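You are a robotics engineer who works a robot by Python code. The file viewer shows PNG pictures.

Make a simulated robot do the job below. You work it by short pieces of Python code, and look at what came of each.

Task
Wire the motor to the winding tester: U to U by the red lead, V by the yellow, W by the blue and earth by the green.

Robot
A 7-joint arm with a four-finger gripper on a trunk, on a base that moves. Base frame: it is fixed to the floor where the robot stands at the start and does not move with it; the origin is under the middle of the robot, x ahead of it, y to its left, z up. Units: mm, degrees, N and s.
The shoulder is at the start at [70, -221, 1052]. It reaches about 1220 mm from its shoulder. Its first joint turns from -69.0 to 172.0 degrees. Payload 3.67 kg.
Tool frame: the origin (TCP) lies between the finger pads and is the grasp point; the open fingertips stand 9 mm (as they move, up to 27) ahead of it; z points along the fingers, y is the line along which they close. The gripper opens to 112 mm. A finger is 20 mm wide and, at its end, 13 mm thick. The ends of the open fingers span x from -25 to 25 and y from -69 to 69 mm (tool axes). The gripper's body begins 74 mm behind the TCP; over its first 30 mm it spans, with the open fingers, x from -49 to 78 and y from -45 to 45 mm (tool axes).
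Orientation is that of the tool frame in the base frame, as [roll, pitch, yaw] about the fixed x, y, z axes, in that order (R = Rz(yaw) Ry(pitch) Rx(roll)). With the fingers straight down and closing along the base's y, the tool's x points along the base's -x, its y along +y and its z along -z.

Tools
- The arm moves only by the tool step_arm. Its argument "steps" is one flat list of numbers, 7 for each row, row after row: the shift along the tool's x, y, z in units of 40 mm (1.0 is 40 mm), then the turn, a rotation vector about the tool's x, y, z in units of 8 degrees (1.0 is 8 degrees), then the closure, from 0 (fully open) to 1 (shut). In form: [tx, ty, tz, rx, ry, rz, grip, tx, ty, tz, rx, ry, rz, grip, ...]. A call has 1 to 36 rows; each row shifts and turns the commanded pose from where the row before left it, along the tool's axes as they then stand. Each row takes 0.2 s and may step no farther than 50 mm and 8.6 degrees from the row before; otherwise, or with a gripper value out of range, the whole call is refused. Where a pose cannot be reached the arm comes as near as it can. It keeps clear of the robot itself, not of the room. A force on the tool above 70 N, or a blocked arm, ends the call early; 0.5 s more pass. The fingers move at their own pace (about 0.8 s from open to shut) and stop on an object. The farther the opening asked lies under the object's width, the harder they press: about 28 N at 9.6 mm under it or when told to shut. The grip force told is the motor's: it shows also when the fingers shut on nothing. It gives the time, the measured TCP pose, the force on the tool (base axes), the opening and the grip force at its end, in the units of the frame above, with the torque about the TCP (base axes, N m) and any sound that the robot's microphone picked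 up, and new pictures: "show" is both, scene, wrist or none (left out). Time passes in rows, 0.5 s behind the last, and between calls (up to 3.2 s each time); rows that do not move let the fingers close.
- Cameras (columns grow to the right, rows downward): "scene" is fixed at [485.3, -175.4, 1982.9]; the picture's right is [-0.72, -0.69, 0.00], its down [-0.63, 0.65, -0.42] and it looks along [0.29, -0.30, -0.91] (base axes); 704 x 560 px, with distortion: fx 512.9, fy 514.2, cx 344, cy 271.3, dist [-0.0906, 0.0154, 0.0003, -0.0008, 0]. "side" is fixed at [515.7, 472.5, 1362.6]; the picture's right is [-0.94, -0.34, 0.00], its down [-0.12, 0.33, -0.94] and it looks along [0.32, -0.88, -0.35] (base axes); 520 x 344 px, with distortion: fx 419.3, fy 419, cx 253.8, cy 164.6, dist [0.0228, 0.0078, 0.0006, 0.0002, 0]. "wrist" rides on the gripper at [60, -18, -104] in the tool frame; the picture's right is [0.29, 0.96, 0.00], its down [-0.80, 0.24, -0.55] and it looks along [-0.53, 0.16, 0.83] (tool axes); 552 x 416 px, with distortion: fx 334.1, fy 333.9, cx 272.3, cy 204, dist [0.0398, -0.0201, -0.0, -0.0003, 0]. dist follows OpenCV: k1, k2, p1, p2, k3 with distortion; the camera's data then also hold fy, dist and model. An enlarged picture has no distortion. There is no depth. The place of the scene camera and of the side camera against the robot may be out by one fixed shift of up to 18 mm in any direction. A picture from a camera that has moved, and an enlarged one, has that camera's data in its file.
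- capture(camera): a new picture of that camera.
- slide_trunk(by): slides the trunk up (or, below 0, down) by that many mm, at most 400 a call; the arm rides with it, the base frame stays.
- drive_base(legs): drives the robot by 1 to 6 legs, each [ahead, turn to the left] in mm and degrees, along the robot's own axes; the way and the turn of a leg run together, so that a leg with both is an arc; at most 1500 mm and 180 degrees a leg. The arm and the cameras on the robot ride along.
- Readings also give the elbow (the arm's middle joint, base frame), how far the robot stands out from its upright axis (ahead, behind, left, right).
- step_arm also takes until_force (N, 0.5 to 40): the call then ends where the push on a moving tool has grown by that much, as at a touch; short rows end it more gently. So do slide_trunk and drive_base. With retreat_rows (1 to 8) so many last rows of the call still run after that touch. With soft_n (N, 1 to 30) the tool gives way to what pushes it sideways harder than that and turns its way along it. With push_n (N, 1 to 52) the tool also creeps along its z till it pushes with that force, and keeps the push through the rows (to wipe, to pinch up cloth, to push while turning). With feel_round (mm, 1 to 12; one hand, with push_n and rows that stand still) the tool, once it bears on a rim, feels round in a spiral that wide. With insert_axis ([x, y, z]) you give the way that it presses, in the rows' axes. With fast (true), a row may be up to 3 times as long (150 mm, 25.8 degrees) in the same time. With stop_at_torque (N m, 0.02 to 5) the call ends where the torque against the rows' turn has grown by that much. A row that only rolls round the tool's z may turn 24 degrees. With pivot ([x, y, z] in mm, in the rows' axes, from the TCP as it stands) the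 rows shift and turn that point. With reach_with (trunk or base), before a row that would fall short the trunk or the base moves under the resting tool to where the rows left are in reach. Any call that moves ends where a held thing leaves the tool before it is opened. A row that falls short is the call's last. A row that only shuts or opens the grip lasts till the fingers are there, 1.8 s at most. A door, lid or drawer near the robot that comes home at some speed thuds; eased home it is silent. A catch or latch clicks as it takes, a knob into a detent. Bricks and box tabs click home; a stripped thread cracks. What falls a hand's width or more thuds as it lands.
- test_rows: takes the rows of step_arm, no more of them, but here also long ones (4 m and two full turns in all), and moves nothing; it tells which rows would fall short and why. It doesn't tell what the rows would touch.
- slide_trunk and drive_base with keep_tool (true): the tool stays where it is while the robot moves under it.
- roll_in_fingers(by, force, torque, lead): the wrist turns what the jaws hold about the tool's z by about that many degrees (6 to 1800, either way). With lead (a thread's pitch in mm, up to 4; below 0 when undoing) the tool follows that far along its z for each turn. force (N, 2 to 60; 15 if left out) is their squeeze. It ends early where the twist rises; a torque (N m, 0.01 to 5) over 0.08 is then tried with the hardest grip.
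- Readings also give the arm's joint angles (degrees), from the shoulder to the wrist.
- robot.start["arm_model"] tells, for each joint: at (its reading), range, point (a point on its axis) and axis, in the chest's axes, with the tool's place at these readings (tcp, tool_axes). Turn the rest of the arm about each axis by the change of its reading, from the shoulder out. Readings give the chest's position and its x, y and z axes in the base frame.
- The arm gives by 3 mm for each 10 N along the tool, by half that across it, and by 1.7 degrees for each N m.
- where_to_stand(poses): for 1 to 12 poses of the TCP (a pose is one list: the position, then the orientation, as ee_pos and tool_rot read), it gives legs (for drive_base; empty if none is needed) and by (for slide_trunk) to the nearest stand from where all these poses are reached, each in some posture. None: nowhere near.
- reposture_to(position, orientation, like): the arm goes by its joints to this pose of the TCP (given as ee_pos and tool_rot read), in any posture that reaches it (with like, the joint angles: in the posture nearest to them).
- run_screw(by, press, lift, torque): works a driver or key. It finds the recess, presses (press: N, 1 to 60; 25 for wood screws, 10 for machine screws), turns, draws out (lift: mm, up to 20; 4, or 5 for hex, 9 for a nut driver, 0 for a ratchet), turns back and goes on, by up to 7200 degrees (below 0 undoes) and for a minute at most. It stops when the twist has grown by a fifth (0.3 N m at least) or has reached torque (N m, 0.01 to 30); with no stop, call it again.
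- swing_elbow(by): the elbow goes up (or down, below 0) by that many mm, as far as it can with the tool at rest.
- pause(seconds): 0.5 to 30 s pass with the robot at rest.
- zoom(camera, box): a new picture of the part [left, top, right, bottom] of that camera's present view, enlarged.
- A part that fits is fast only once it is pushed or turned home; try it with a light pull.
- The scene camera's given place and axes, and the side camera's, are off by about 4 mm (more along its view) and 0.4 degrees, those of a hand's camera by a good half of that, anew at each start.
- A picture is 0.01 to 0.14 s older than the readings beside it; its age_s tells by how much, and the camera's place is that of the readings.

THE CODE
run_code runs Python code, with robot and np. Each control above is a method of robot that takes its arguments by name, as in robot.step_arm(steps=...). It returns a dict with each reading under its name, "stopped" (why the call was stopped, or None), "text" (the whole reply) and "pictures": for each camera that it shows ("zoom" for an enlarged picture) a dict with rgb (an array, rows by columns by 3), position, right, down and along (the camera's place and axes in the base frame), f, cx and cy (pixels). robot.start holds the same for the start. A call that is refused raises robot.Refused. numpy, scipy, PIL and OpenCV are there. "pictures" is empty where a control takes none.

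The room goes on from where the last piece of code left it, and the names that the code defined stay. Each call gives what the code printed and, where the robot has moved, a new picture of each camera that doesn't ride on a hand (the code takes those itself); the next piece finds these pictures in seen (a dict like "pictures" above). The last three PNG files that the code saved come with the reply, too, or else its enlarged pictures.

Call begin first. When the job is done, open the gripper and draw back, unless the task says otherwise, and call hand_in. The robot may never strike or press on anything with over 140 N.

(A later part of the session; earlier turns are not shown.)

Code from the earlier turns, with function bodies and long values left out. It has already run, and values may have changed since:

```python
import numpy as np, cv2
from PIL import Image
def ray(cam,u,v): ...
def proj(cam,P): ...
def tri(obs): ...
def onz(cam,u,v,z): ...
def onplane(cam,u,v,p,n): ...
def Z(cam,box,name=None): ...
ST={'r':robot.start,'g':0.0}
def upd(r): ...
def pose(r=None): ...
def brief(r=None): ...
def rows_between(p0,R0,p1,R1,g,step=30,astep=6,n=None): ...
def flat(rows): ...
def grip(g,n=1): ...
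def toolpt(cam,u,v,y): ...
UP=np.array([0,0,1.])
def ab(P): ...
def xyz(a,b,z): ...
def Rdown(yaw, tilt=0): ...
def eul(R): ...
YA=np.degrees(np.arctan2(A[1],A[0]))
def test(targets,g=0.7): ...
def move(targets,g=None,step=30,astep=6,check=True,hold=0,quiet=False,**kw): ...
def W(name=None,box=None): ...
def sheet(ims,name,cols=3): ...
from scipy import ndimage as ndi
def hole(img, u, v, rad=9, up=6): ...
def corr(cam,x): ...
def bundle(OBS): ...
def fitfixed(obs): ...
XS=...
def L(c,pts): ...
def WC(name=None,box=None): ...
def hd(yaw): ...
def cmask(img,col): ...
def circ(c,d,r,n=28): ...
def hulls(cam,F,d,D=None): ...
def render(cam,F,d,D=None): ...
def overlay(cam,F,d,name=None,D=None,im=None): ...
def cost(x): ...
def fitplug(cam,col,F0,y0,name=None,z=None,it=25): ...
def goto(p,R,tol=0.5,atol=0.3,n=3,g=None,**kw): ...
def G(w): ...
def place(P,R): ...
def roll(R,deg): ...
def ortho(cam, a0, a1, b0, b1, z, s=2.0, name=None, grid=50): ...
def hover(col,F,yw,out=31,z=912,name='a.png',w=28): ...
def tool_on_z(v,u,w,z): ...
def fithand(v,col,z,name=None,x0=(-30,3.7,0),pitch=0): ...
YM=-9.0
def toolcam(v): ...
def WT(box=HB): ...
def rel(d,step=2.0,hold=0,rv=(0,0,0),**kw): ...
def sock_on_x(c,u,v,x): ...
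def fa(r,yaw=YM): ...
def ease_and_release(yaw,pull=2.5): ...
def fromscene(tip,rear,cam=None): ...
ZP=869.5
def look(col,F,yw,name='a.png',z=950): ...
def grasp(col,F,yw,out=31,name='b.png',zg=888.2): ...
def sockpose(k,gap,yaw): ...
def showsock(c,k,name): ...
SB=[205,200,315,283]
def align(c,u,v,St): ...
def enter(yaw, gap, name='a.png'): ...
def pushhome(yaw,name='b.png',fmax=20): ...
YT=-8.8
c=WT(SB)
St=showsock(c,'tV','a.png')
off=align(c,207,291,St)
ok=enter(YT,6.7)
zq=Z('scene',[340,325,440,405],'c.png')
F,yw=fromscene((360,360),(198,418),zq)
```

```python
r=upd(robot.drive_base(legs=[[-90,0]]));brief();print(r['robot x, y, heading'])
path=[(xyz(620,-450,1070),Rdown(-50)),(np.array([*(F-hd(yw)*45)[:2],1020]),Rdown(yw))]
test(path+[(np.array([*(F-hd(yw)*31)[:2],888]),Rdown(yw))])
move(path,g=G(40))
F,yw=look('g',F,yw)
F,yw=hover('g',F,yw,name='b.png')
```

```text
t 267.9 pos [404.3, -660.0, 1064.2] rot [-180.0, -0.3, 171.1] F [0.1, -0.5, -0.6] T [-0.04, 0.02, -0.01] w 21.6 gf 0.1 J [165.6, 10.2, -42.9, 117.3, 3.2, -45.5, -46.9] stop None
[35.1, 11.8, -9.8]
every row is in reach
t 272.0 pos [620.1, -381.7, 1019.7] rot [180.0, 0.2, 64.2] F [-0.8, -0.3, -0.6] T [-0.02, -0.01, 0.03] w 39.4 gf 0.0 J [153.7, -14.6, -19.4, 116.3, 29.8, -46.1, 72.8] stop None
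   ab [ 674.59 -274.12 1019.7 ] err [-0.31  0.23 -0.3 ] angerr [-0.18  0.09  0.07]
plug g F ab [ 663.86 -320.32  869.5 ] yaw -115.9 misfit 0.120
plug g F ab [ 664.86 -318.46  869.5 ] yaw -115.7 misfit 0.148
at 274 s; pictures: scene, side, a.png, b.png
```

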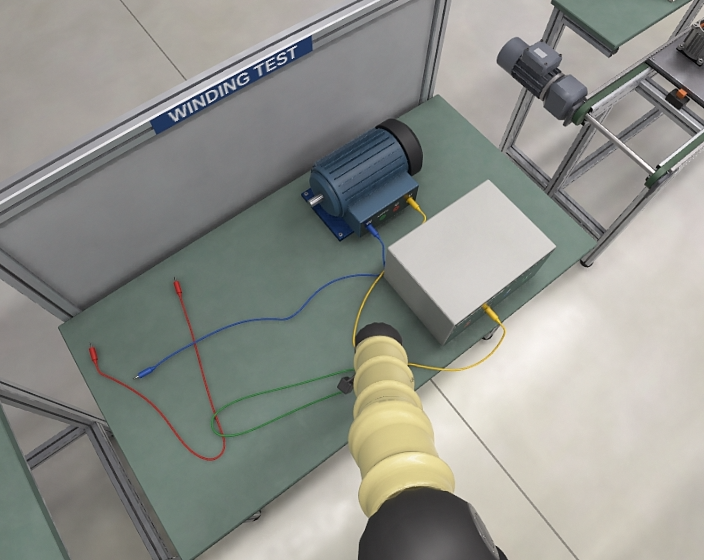

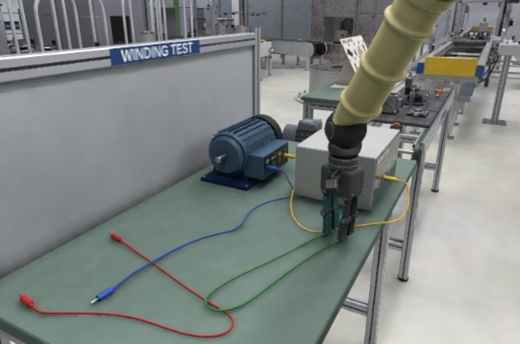

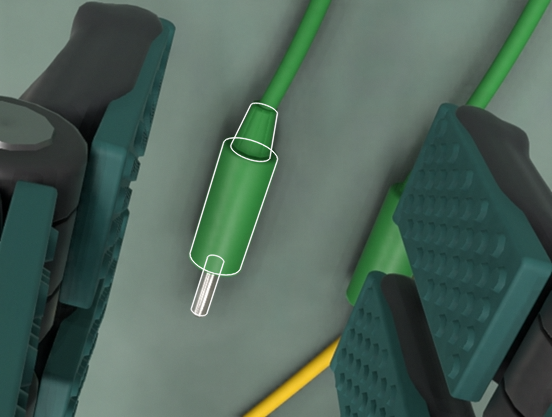

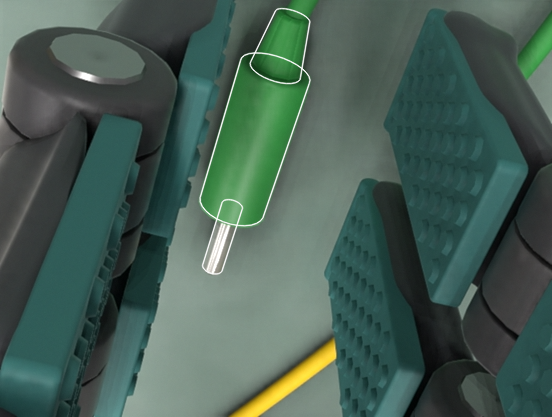

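```python
_cm=cmask
def cmask(img,col):
    if col!='g': return _cm(img,col)
    h=cv2.cvtColor(img,cv2.COLOR_RGB2HSV).astype(int);H,S_,V=h[...,0],h[...,1],h[...,2]
    m=(H>52)&(H<71)&(S_>75)&(V>30)
    return ndi.binary_fill_holes(ndi.binary_opening(m,iterations=1))
grasp('g',F,yw,out=31.5,name='a.png')
```

```text
before closing: plug in tool [-28.9   -0.07  -0.14] 28.234413873072526
ab [ 674.04 -287.8   897.  ] F(a,b,z) [0.2  0.03 0.2 ] T [-0.01, 0.0, -0.01] w 27.5 stop None {}
ab [ 672.84 -288.51  887.7 ] F(a,b,z) [-0.1   0.59  0.2 ] T [0.02, -0.02, -0.02] w 27.5 stop stopped in row 8: the force on the tool changed by as much as was asked; the commanded pose now lies on the row's line, as far along as the tool got {}
ab [ 672.94 -288.49  887.7 ] F(a,b,z) [-0.82  0.07  1.1 ] T [0.03, -0.05, 0.01] w 27.5 stop None {}
t 279.7 pos [616.2, -395.9, 887.4] rot [-180.0, -0.1, 64.2] F [0.3, 0.2, 0.7] T [0.0, -0.02, 0.0] w 12.9 gf 27.6 J [142.7, -8.8, -16.5, 118.2, 33.3, -31.6, 68.7] stop None
in hand [-30.64   0.79  18.5 ] yaw -0.19 misfit 763
at 280 s; pictures: scene, side, a.png
```

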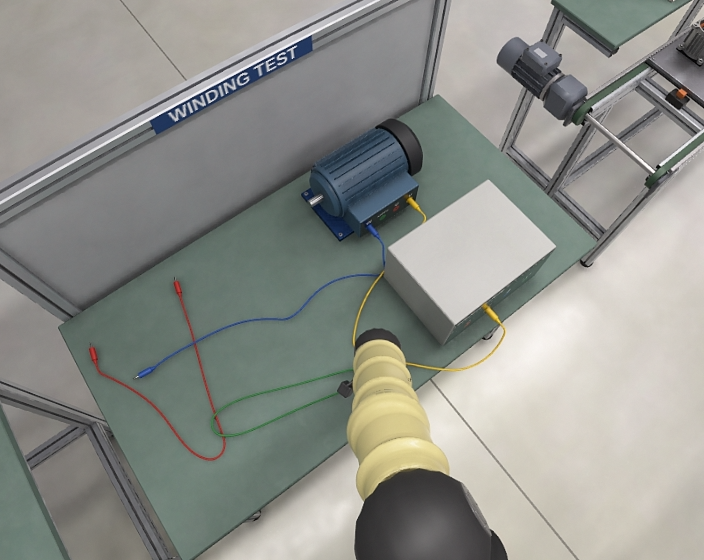

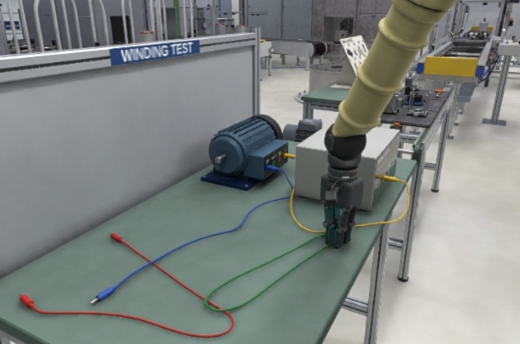

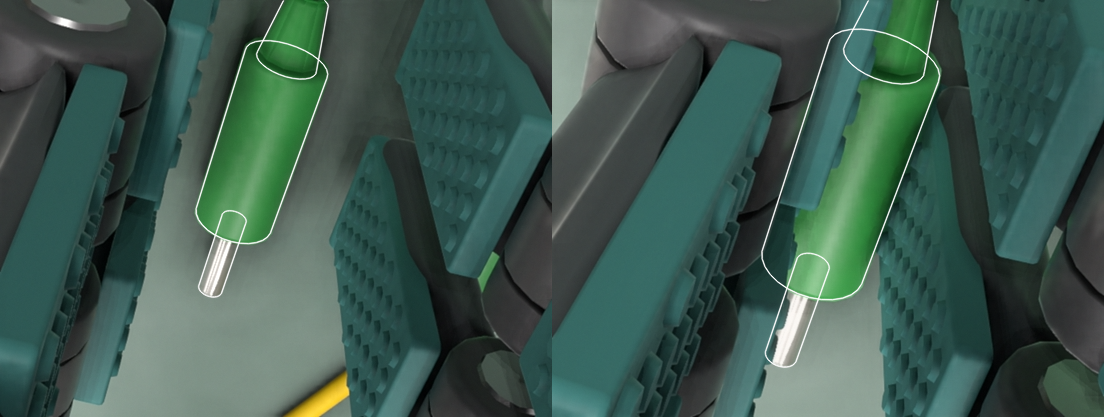

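```python
p,R=pose()
move([(p+UP*50,R),(xyz(665,-340,1020),R),(xyz(640,-420,1065),Rdown(-105)),(xyz(630,-540,1065),Rdown(-100))],step=15,hold=2)
vs=Z('side',[180,130,440,330],'a.png')
```

```text
t 285.7 pos [532.7, -635.1, 1065.6] rot [-179.8, 0.0, 80.0] F [-0.4, -0.7, -0.8] T [-0.02, 0.02, -0.01] w 12.9 gf 27.6 J [155.8, 6.0, -35.5, 107.8, 12.0, -49.8, 47.7] stop None
   ab [ 630.22 -538.47 1065.6 ] err [0.47 1.47 0.6 ] angerr [ 0.03  0.2  -0.  ]
at 286 s; pictures: scene, side, a.png
```

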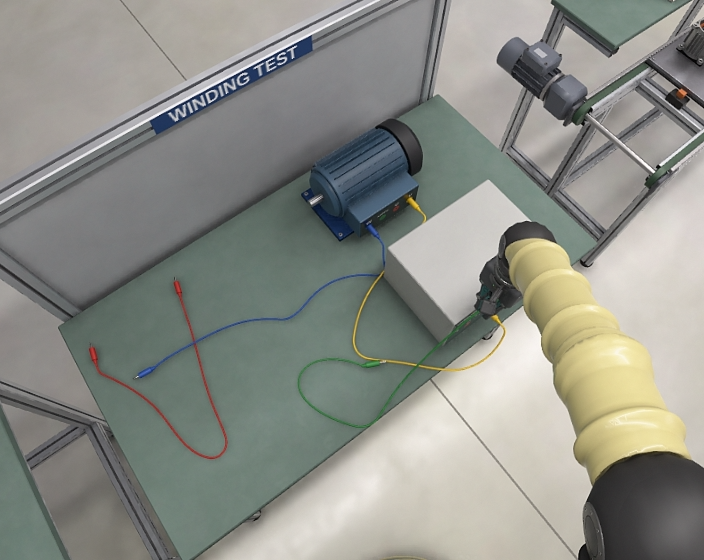

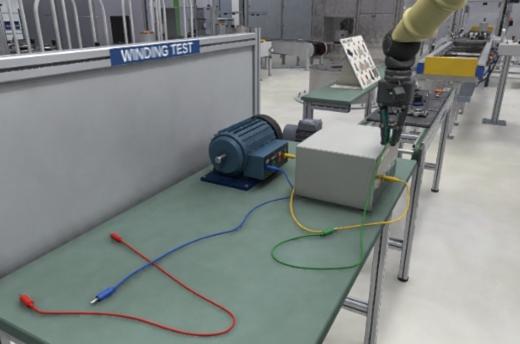

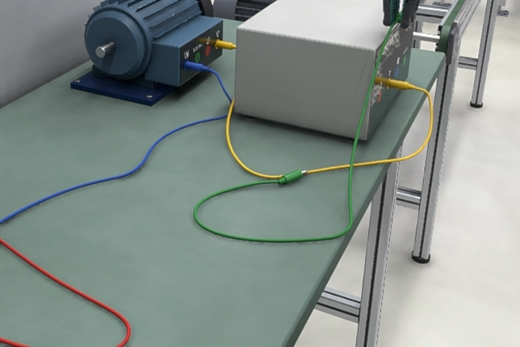

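```python
move([(xyz(628,-690,1065),Rdown(-95)),(xyz(600,-710,1060),Rdown(-40)),(xyz(572,-706,1030),Rdown(YT))],step=15,hold=2)
vs=Z('side',[200,110,460,310],'a.png')
```

```text
t 291.7 pos [446.9, -792.7, 1028.8] rot [179.9, 0.1, 171.1] F [-0.8, 0.5, -0.5] T [0.03, 0.02, 0.0] w 12.9 gf 27.8 J [162.5, 27.6, -38.1, 99.6, -12.2, -49.8, -37.7] stop None
   ab [ 571.6  -708.07 1028.8 ] err [-0.73 -1.98 -1.2 ] angerr [ 0.08 -0.11 -0.1 ]
at 292 s; pictures: scene, side, a.png
```

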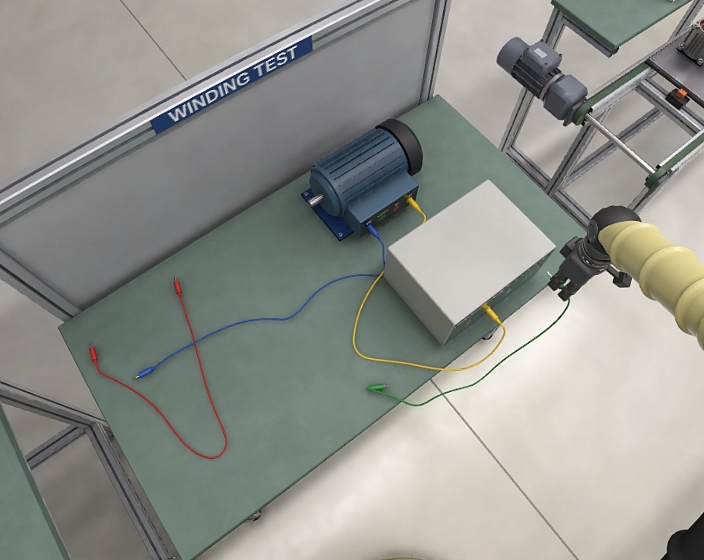

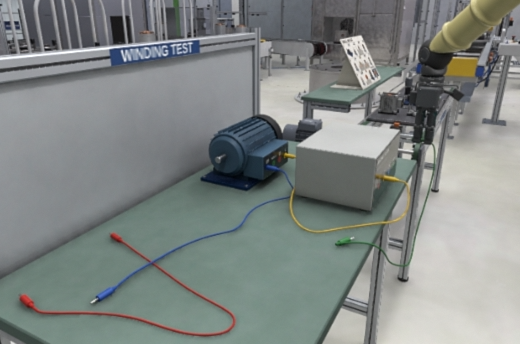

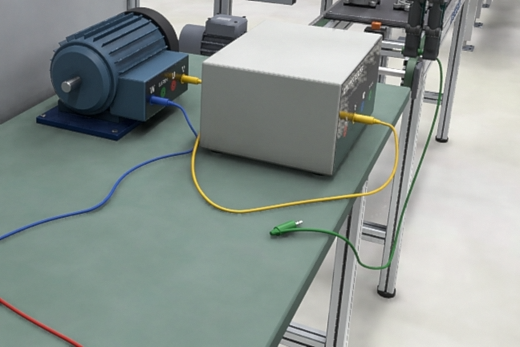

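```python
zq=Z('scene',[350,355,450,435],'a.png');vs=Z('side',[320,215,410,285],'b.png')
path=[(xyz(590,-690,1200),Rdown(YT)),(xyz(660,-600,1340),Rdown(YT)),(xyz(780,-400,1400),Rdown(YT)),(xyz(900,-200,1380),Rdown(YT)),(xyz(950,-80,1330),Rdown(YT))]
test(path,1.0)
```

```text
every row is in reach
at 293 s; pictures: scene, side, a.png, b.png
```

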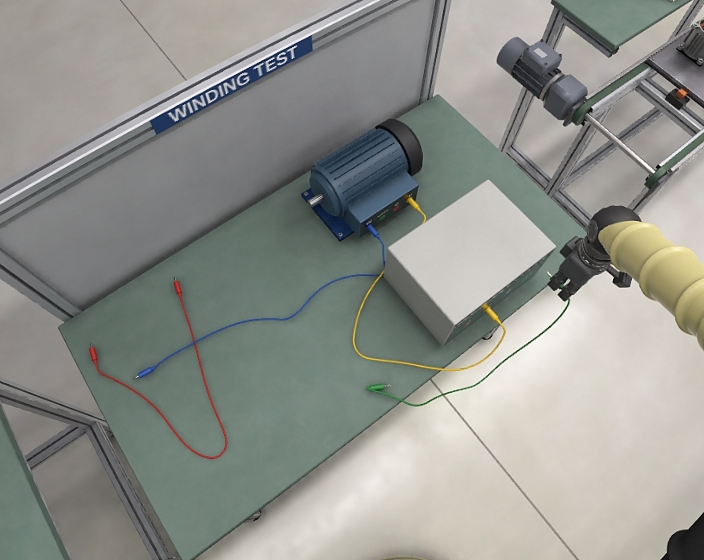

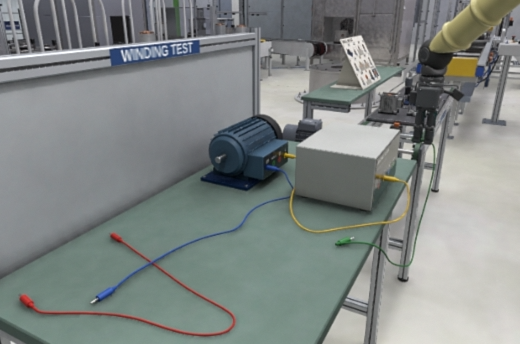

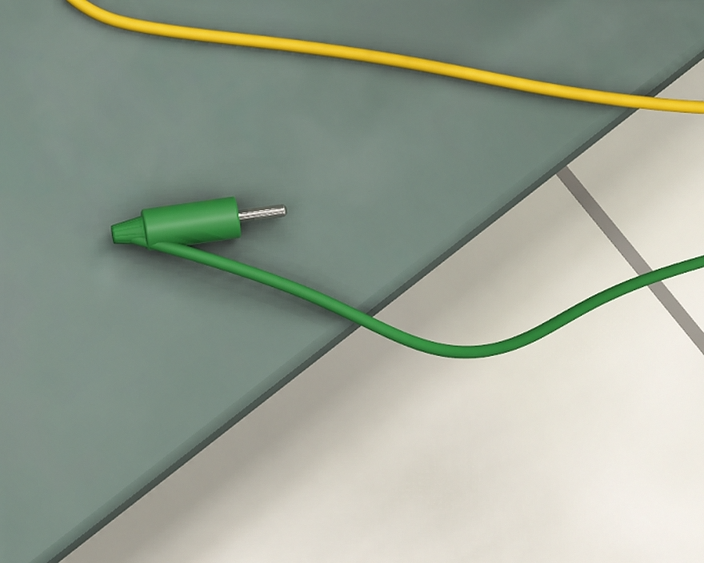

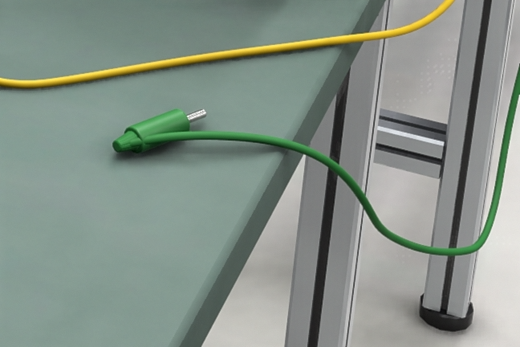

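```python
R=Rdown(YT)
path=[(xyz(585,-670,1180),R),(xyz(605,-570,1330),R),(xyz(650,-450,1410),R),(xyz(760,-340,1420),R)]
test(path,1.0)
move(path,step=15,hold=2)
vs=Z('side',[240,150,440,310],'a.png')
```

```text
every row is in reach
t 303.3 pos [694.1, -456.3, 1418.1] rot [179.9, 0.1, 171.0] F [-0.7, -0.7, -1.3] T [0.01, 0.0, -0.02] w 12.9 gf 27.7 J [154.5, -14.1, -40.4, 71.9, 26.6, -95.4, -32.2] stop None
   ab [ 759.89 -335.48 1418.1 ] err [ 0.64  4.47 -1.9 ] angerr [ 0.08 -0.11 -0.2 ]
at 303 s; pictures: scene, side, a.png
```

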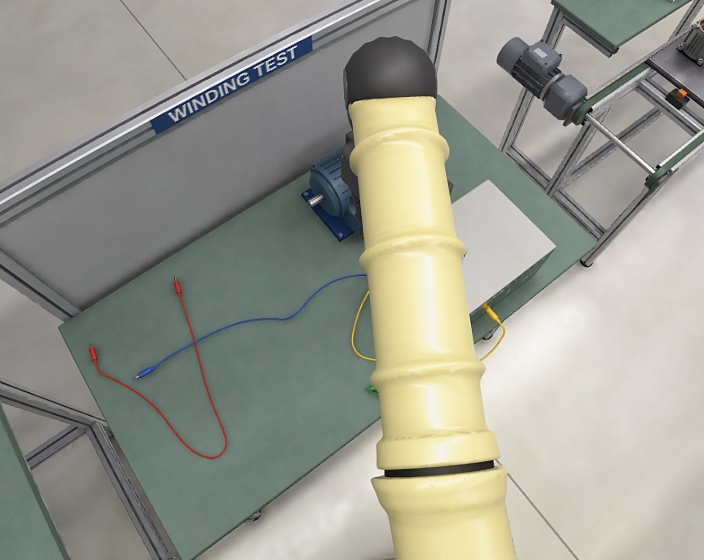

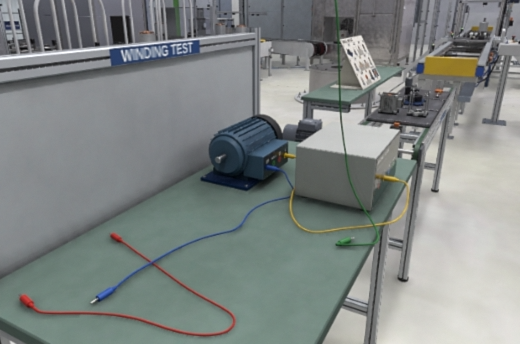

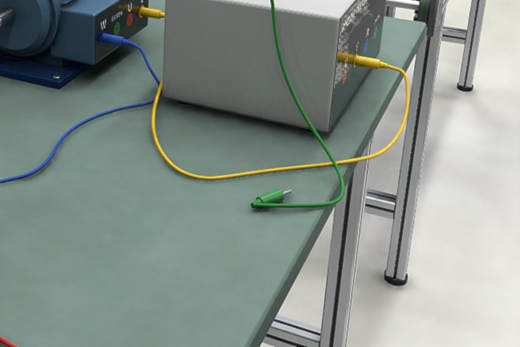

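```python
path=[(xyz(830,-200,1420),R),(xyz(880,-30,1400),R),(xyz(900,40,1380),R)]
test(path,1.0)
move(path,step=15,hold=2);print(ST['r']['elbow'])
vs=Z('side',[180,150,420,330],'a.png')
```

```text
every row is in reach
t 309.8 pos [890.9, -108.1, 1377.1] rot [-179.8, 0.0, 171.4] F [-0.2, -0.1, -0.5] T [0.02, 0.0, -0.01] w 12.9 gf 27.3 J [141.6, -15.1, 1.8, 40.4, 10.6, -99.8, 11.6] stop None
   ab [ 896.52   40.42 1377.1 ] err [-3.36  0.99 -2.9 ] angerr [-0.2   0.03  0.2 ]
[427.7, -139.8, 1480.9]
at 310 s; pictures: scene, side, a.png
```

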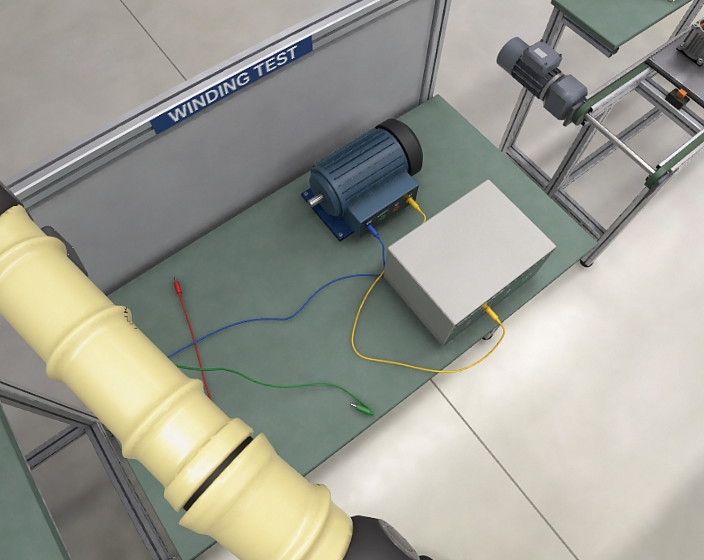

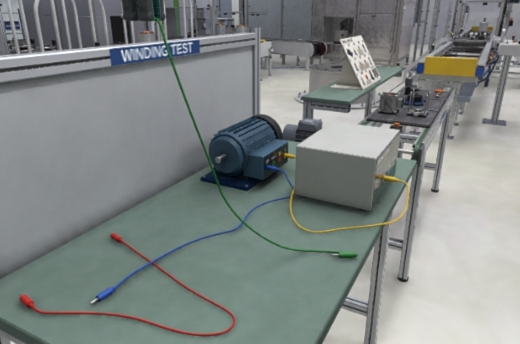

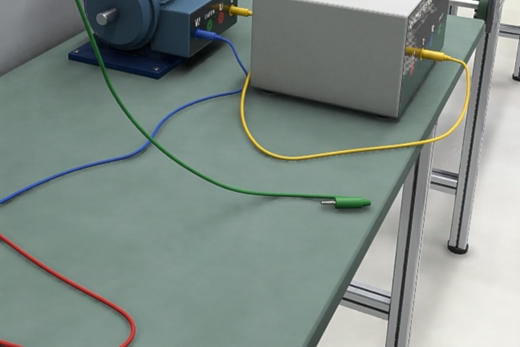

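```python
zq=Z('scene',[320,370,400,435],'a.png')
r=upd(robot.drive_base(legs=[[130,0]]));brief();print(r['robot x, y, heading'],ab(pose()[0]))
vs=Z('side',[250,205,370,290],'b.png')
```

```text
t 311.4 pos [1021.9, -130.4, 1376.8] rot [-179.8, -0.1, 171.5] F [0.7, -0.3, -1.3] T [0.04, 0.01, 0.0] w 12.9 gf 27.9 J [141.5, -15.1, 1.8, 40.4, 10.6, -99.8, 11.6] stop None
[163.3, -8.2, -9.5] [1029.41   40.05 1376.8 ]
at 312 s; pictures: scene, side, a.png, b.png
```

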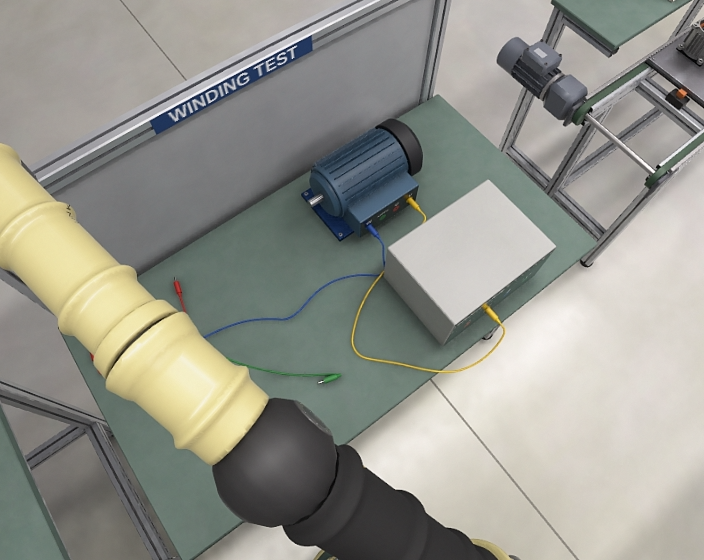

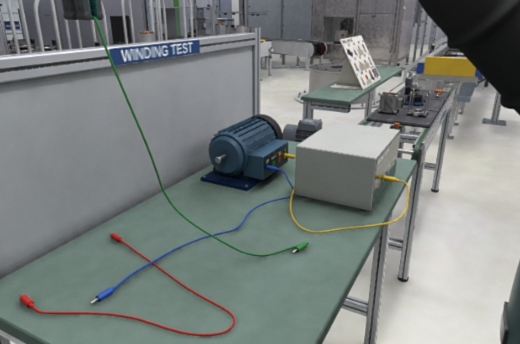

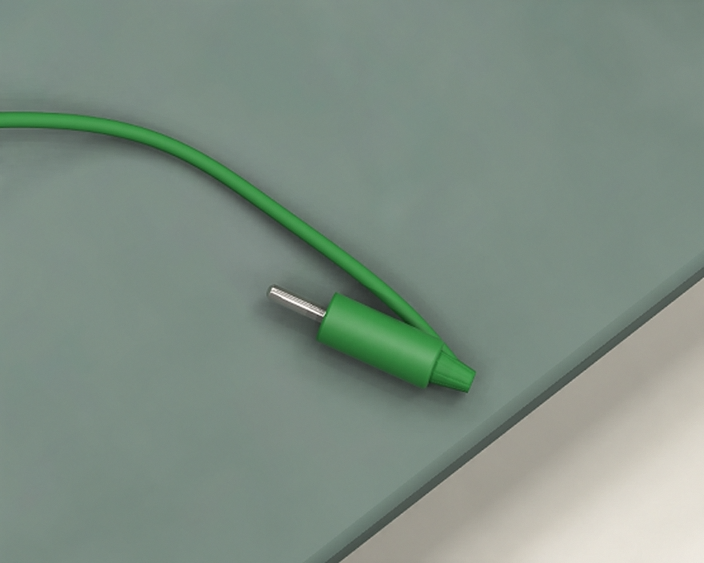

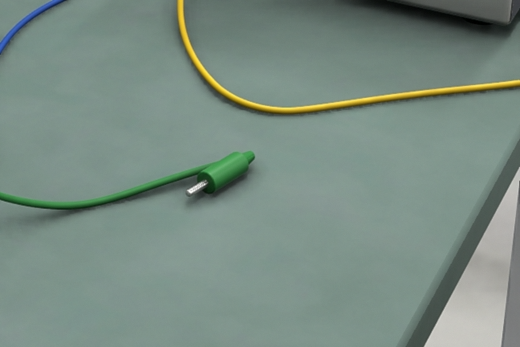

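```python
p1,R1=sockpose('mE',6,YM);a1=ab(p1);print(a1)
path=[(xyz(985,-20,1320),R1),(xyz(960,-120,1200),R1),(xyz(925,-270,1120),R1),(xyz(915,-400,1050),R1),(xyz(a1[0]-3,-480,1020),R1),(xyz(a1[0]-3,a1[1],1005),R1)]
test(path+[(p1,R1)],1.0)
move(path,step=18,hold=2)
vs=Z('side',[170,130,410,310],'a.png');v=WC('b.png')
```

```text
[ 916.07 -543.42  943.2 ]
every row is in reach
t 322.0 pos [812.1, -686.8, 1007.0] rot [-179.8, -0.1, 171.1] F [-0.7, 0.8, -0.2] T [-0.03, 0.0, -0.03] w 12.9 gf 27.8 J [145.3, 20.6, -16.5, 88.3, -8.5, -52.7, -20.9] stop None
   ab [ 914.32 -543.35 1007.  ] err [ 1.24 -0.13  2.  ] angerr [-0.18  0.13  0.1 ]
at 322 s; pictures: scene, side, a.png, b.png
```

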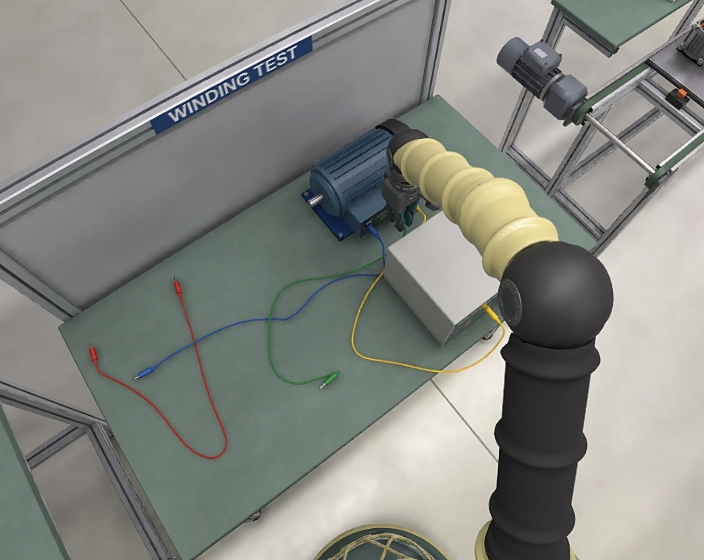

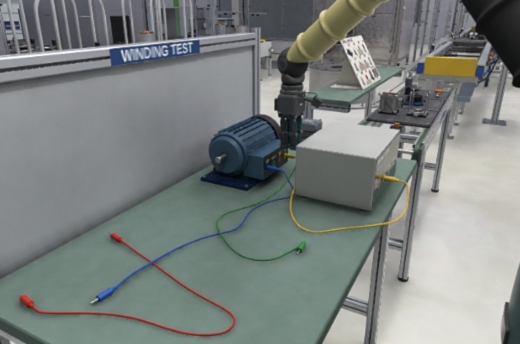

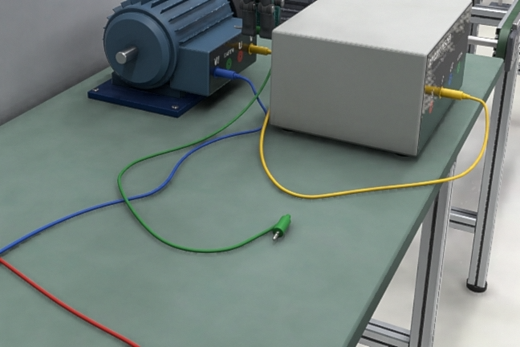

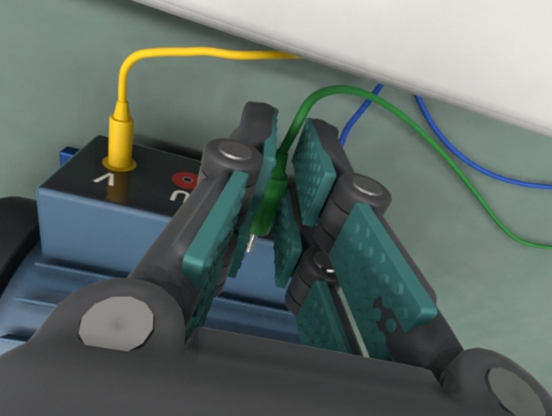

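```python
c=WT();ST['Ft'],ST['dt']=fithand(c,'g',18.5,'b.png',x0=(-31,0.5,0))
p1,R1=sockpose('mE',6,YM)
r=move([(p1,R1)],step=5,until_force=5,hold=2)
c=WT(SB);St=showsock(c,'mE','a.png')
```

```text
in hand [-30.69   0.35  18.5 ] yaw -0.92 misfit 630
t 325.3 pos [813.7, -686.8, 941.8] rot [179.7, 0.3, 171.0] F [0.6, -0.5, 0.2] T [0.02, -0.01, 0.0] w 12.9 gf 28.3 J [141.0, 22.2, -15.5, 89.2, -8.4, -47.4, -21.0] stop None
   ab [ 915.9  -543.08  941.8 ] err [-0.14 -0.09 -1.4 ] angerr [ 0.25 -0.34  0.  ]
socket in tool [-51.31   0.21  17.42] px [195.45 296.86] minus pin tip [-5.62  0.1  -1.08] pin px [209.18 248.34]
at 325 s; pictures: scene, side, b.png, a.png
```

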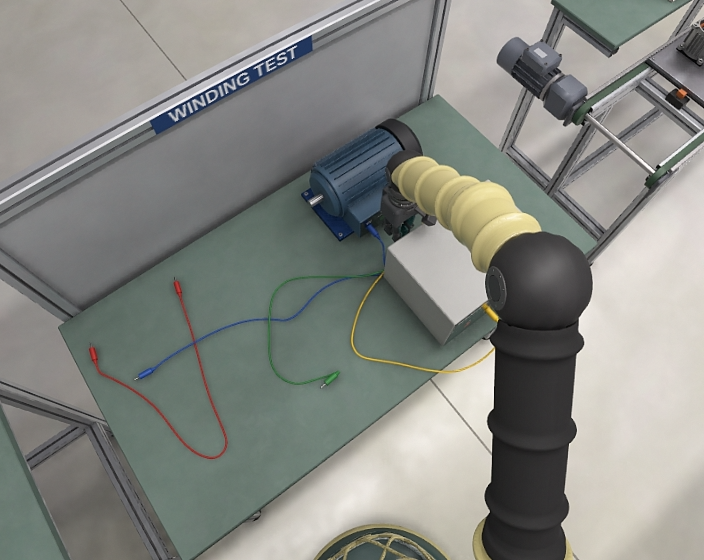

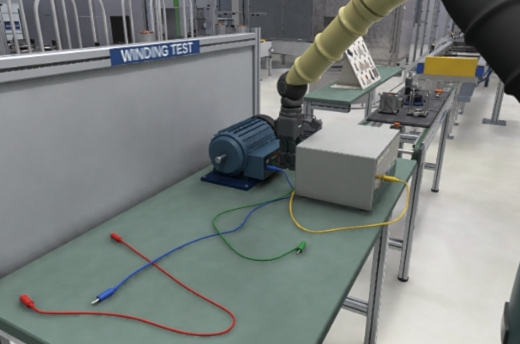

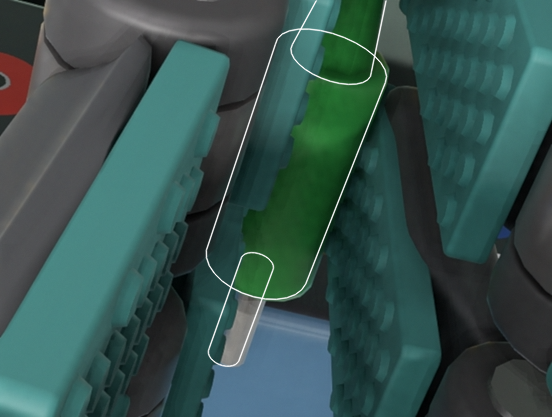

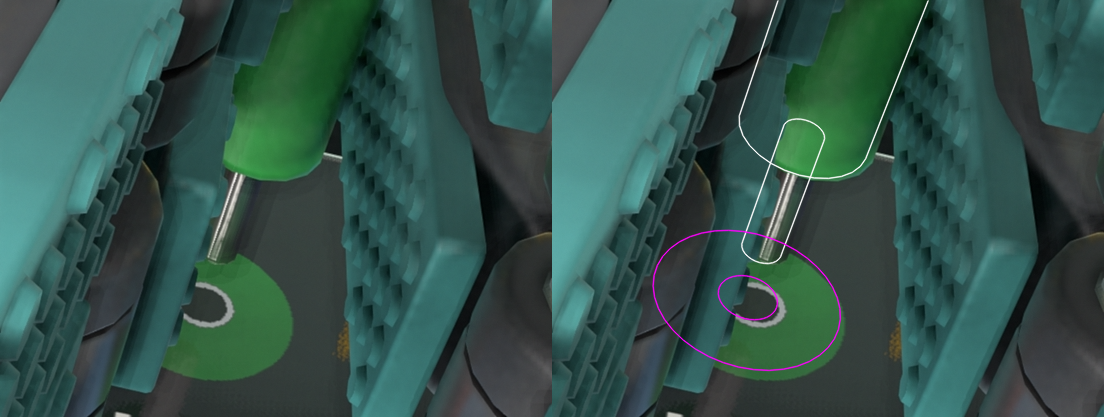

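```python
ST['Ft'][1]=0.75;ST['dt']=np.array([-1.,0,0])
St[0]-=0.7
off=align(c,203,304,St)
rel([0,off[1],off[2]],hold=1)
ok=enter(YM,6.3);print(ok)
```

```text
offset [-6.32  0.4  -1.1 ]
ab [ 913.94 -542.9   942.2 ] F(a,b,z) [-0.66 -0.31  0.2 ] T [-0.01, 0.01, 0.02] w 12.9 stop None {}
ab [ 919.45 -543.1   942.9 ] F(a,b,z) [-0.05  0.06 -0.32] T [0.01, 0.02, -0.01] w 12.9 stop None {}
ab [ 920.71 -541.57  943.  ] F(a,b,z) [ 0.24  0.33 -0.55] T [0.03, 0.0, 0.0] w 12.9 stop None {}
ab [ 922.82 -543.85  941.4 ] F(a,b,z) [-0.06 -0.07 -0.1 ] T [0.0, 0.0, 0.01] w 12.9 stop None {}
ab [ 924.2  -541.79  941.6 ] F(a,b,z) [-0.03 -0.51  0.15] T [0.02, -0.04, 0.0] w 12.9 stop None {}
True
at 330 s; pictures: scene, side, a.png
```

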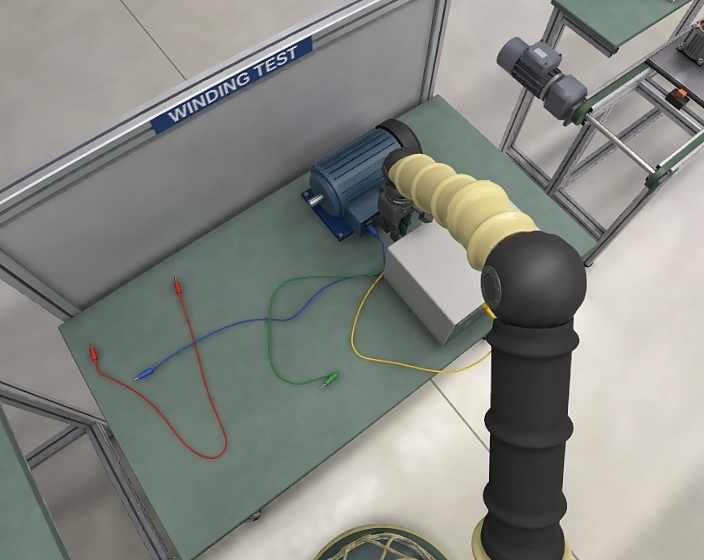

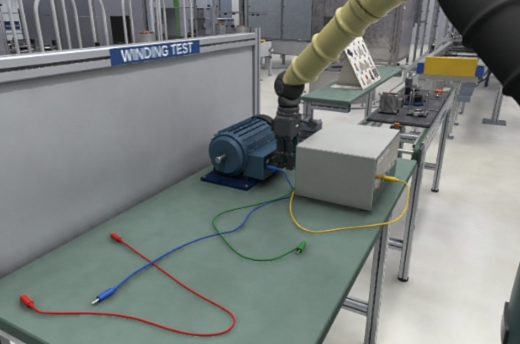

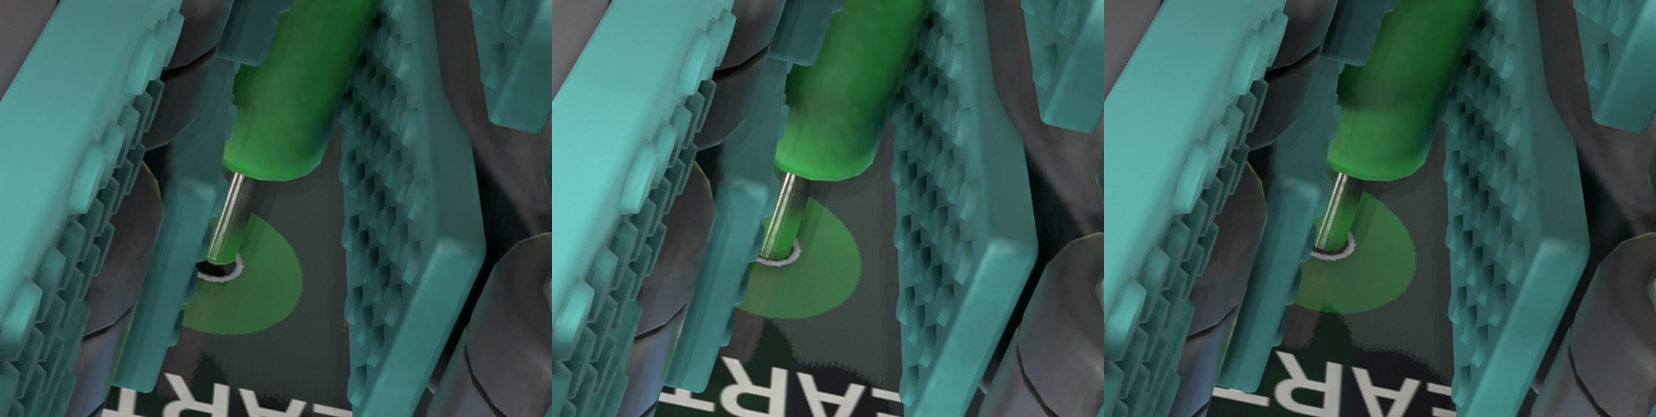

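```python
if pushhome(YM,fmax=18):
    ease_and_release(YM)
    rel([0,0,-90],step=20,hold=1)
    zq=Z('scene',[280,345,360,410],'c.png')
```

```text
ab [ 925.91 -542.93  943.3 ] F(a,b,z) [-1.7   0.4  -0.86] T [0.03, 0.06, 0.0] w 12.9 stop None {}
ab [ 927.6  -542.75  943.4 ] F(a,b,z) [-4.33  0.75 -0.86] T [0.03, 0.16, 0.07] w 12.9 stop None {}
ab [ 930.53 -543.27  942.7 ] F(a,b,z) [-2.86  0.68 -1.27] T [0.05, 0.08, -0.01] w 12.9 stop None {}
ab [ 930.89 -543.61  942.5 ] F(a,b,z) [-5.57 -0.27 -0.77] T [0.04, 0.14, 0.01] w 12.9 stop None {}
ab [ 933.9  -542.81  943.1 ] F(a,b,z) [-9.47  0.47  0.21] T [0.04, 0.14, 0.03] w 12.9 stop None {}
ab [ 935.56 -543.04  943.1 ] F(a,b,z) [-8.99 -1.08 -0.72] T [0.03, 0.2, -0.05] w 12.9 stop None {}
ab [ 937.2  -543.17  942.7 ] F(a,b,z) [-10.91   1.35  -1.6 ] T [0.12, 0.26, 0.01] w 12.9 stop None {'heard': 'snap'}
ab [ 937.3  -543.15  942.9 ] F(a,b,z) [-17.73   1.56  -0.73] T [0.1, 0.31, 0.02] w 12.9 stop None {}
snap True travel 13.09116255319899
ab [ 937.3  -543.15  942.7 ] F(a,b,z) [-10.78   1.67  -1.29] T [0.06, 0.2, 0.02] w 12.9 stop None {}
ab [ 937.17 -542.97  942.5 ] F(a,b,z) [-0.9  -1.98 -1.01] T [-0.01, 0.11, -0.07] w 12.9 stop None {}
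ab [ 937.07 -542.99  942.3 ] F(a,b,z) [ 4.66 -1.33 -1.59] T [-0.02, -0.01, -0.05] w 12.9 stop None {}
ab [ 937.09 -543.08  942.5 ] F(a,b,z) [-2.41 -0.33 -0.56] T [0.03, 0.03, 0.01] w 12.9 stop None {}
t 344.0 pos [835.7, -688.7, 943.0] rot [179.7, 0.2, 171.1] F [1.1, 0.9, -0.1] T [-0.02, -0.01, 0.01] w 21.3 gf 0.1 J [138.8, 21.9, -14.3, 85.4, -7.8, -49.5, -20.8] stop None
ab [ 938.75 -543.92  983.  ] F(a,b,z) [-1.05  0.23  0.1 ] T [0.03, 0.0, -0.01] w 21.3 stop None {}
ab [ 938.61 -542.52 1073.1 ] F(a,b,z) [-0.05  0.3   0.  ] T [-0.02, -0.01, -0.03] w 21.3 stop None {}
at 348 s; pictures: scene, side, b.png, a.png, c.png
```

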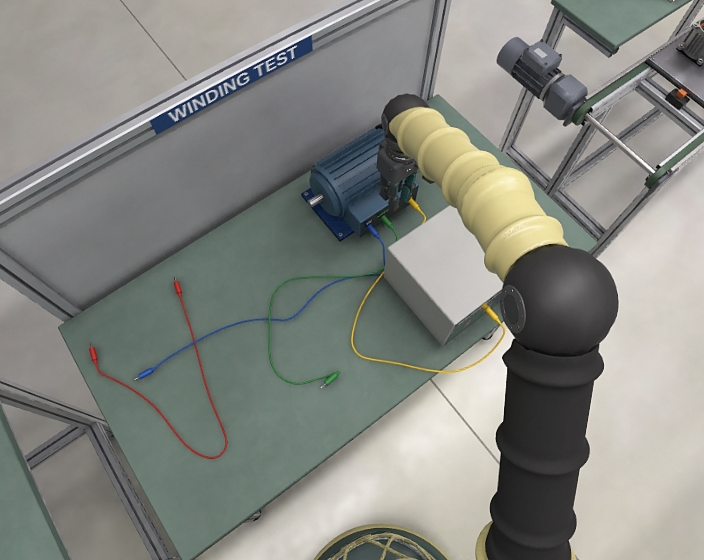

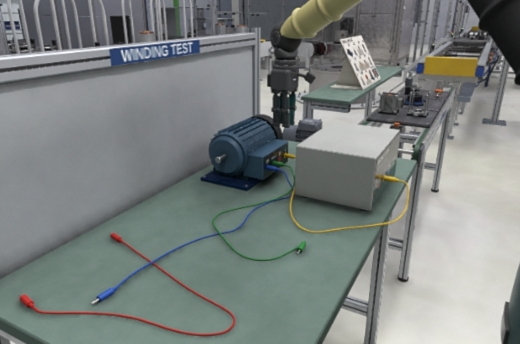

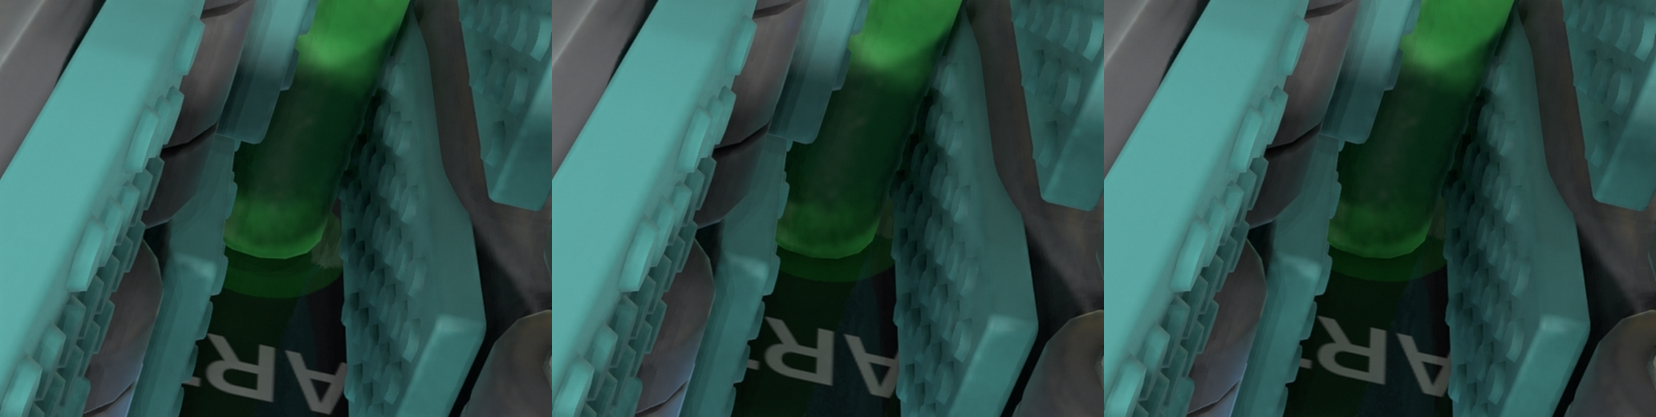

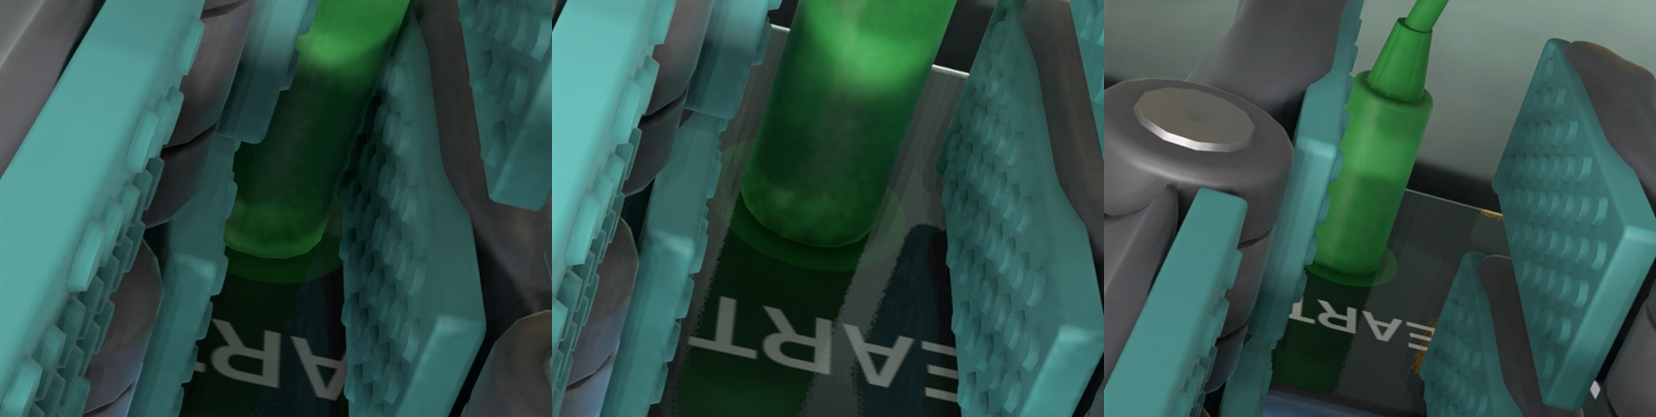

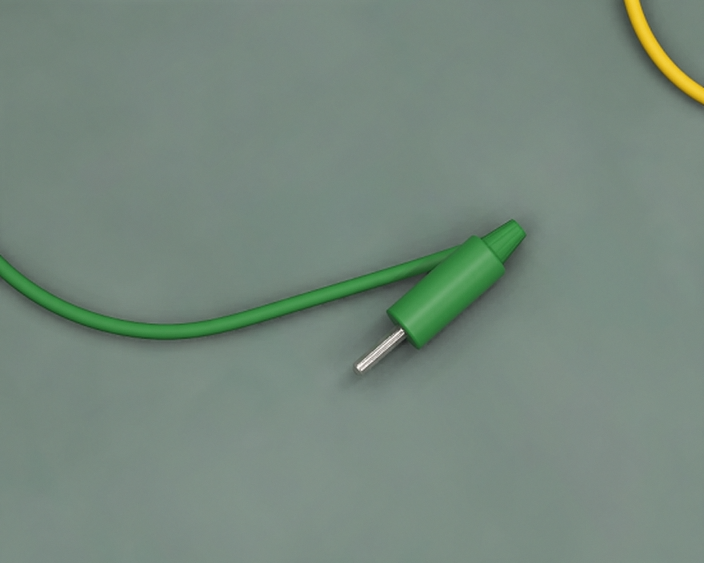

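```python
F,yw=fromscene((358,370),(519,226),zq)
print(ab(onz(corr(zq,XS),300,302,865)),ab(onz(corr(zq,XS),150,331,865)))
move([(xyz(900,-400,1090),Rdown(YA)),(xyz(770,-230,1040),Rdown(YA-20)),(xyz(725,-195,930),Rdown(YA-20))],g=G(80),hold=2)
v=WC('a.png');v2=WC('b.png',[200,90,360,210])
vs=Z('side',[270,220,330,270],'c.png')
```

```text
scene guess [ 730.76 -205.96  869.5 ] 86.8259955229533 55.10738184143978
[ 753.08 -189.22  865.  ] [ 769.55 -153.8   865.  ]
t 352.3 pos [683.3, -312.6, 928.9] rot [-179.6, 0.0, 150.7] F [0.2, 0.3, -0.5] T [-0.02, -0.02, -0.01] w 80.0 gf 0.0 J [154.9, -5.4, -1.8, 129.5, 12.5, -26.1, 9.3] stop None
   ab [ 725.52 -195.54  928.9 ] err [ 0.43 -0.61 -1.1 ] angerr [-0.35  0.2   0.2 ]
at 352 s; pictures: scene, side, a.png, b.png, c.png
```

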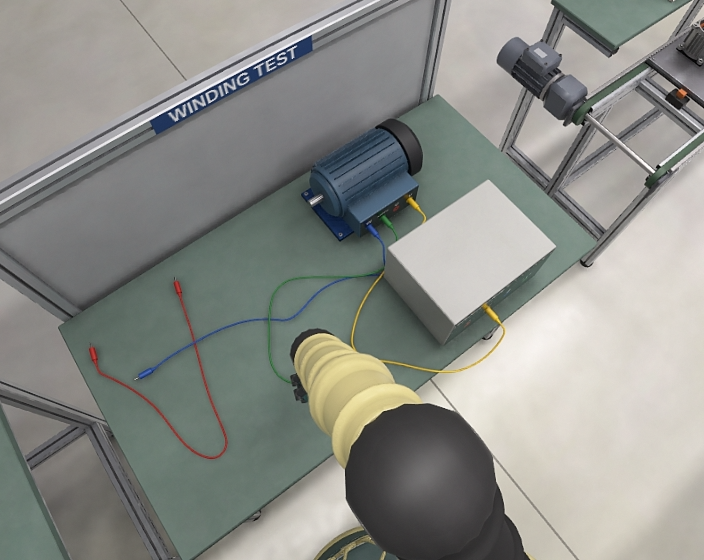

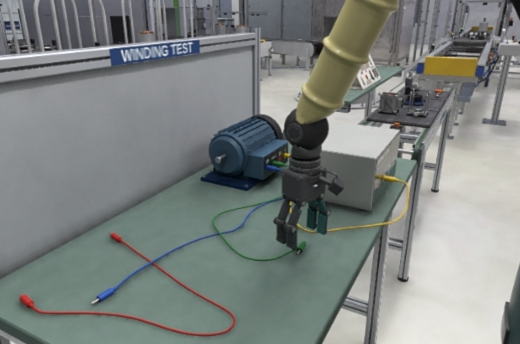

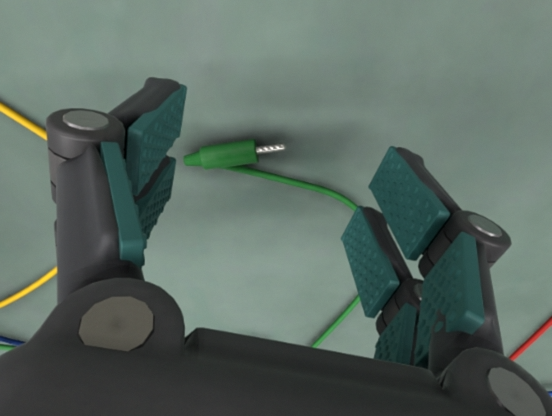

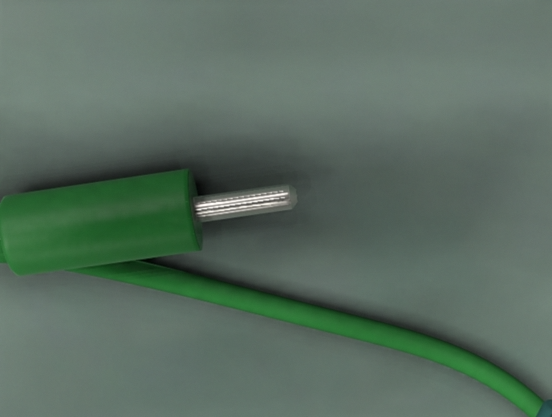

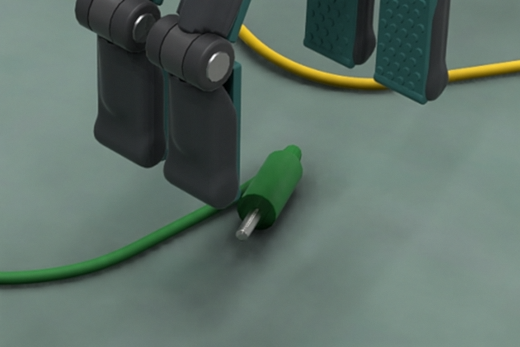

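```python
tip=onz(v,285,147,ZP);rear=onz(v,184,160,ZP);d=tip-rear;yw=np.degrees(np.arctan2(d[1],d[0]));F=tip-hd(yw)*15;print(ab(F),yw,np.linalg.norm(d))
Rk=Rdown(yw-180)
pk=F+hd(yw)*28
path=[(np.array([pk[0],pk[1],960]),Rdown(YA-40)),(np.array([pk[0],pk[1],950]),Rk),(np.array([pk[0],pk[1],910]),Rk)]
test(path+[(np.array([pk[0],pk[1],888]),Rk),(xyz(800,140,930),Rk)])
move(path,g=G(20),hold=2,step=15)
c=WT([160,130,380,296]);zt=c['wpose'][0][2]-ZP
Image.fromarray(c['rgb']).save('a.png');print(zt)
```

```text
[ 736.12 -204.73  869.5 ] 85.49650962484188 55.59107935986561
every row is in reach
t 356.0 pos [694.5, -295.7, 911.7] rot [179.7, -0.1, 85.1] F [-0.3, 0.0, 0.1] T [0.0, -0.01, -0.01] w 20.4 gf 0.1 J [152.6, -11.4, -3.0, 128.8, 27.4, -26.2, 62.9] stop None
   ab [ 733.78 -177.02  911.7 ] err [ 0.06 -0.19  1.7 ] angerr [ 0.08 -0.31 -0.4 ]
41.74998874872347
at 356 s; pictures: scene, side, a.png
```

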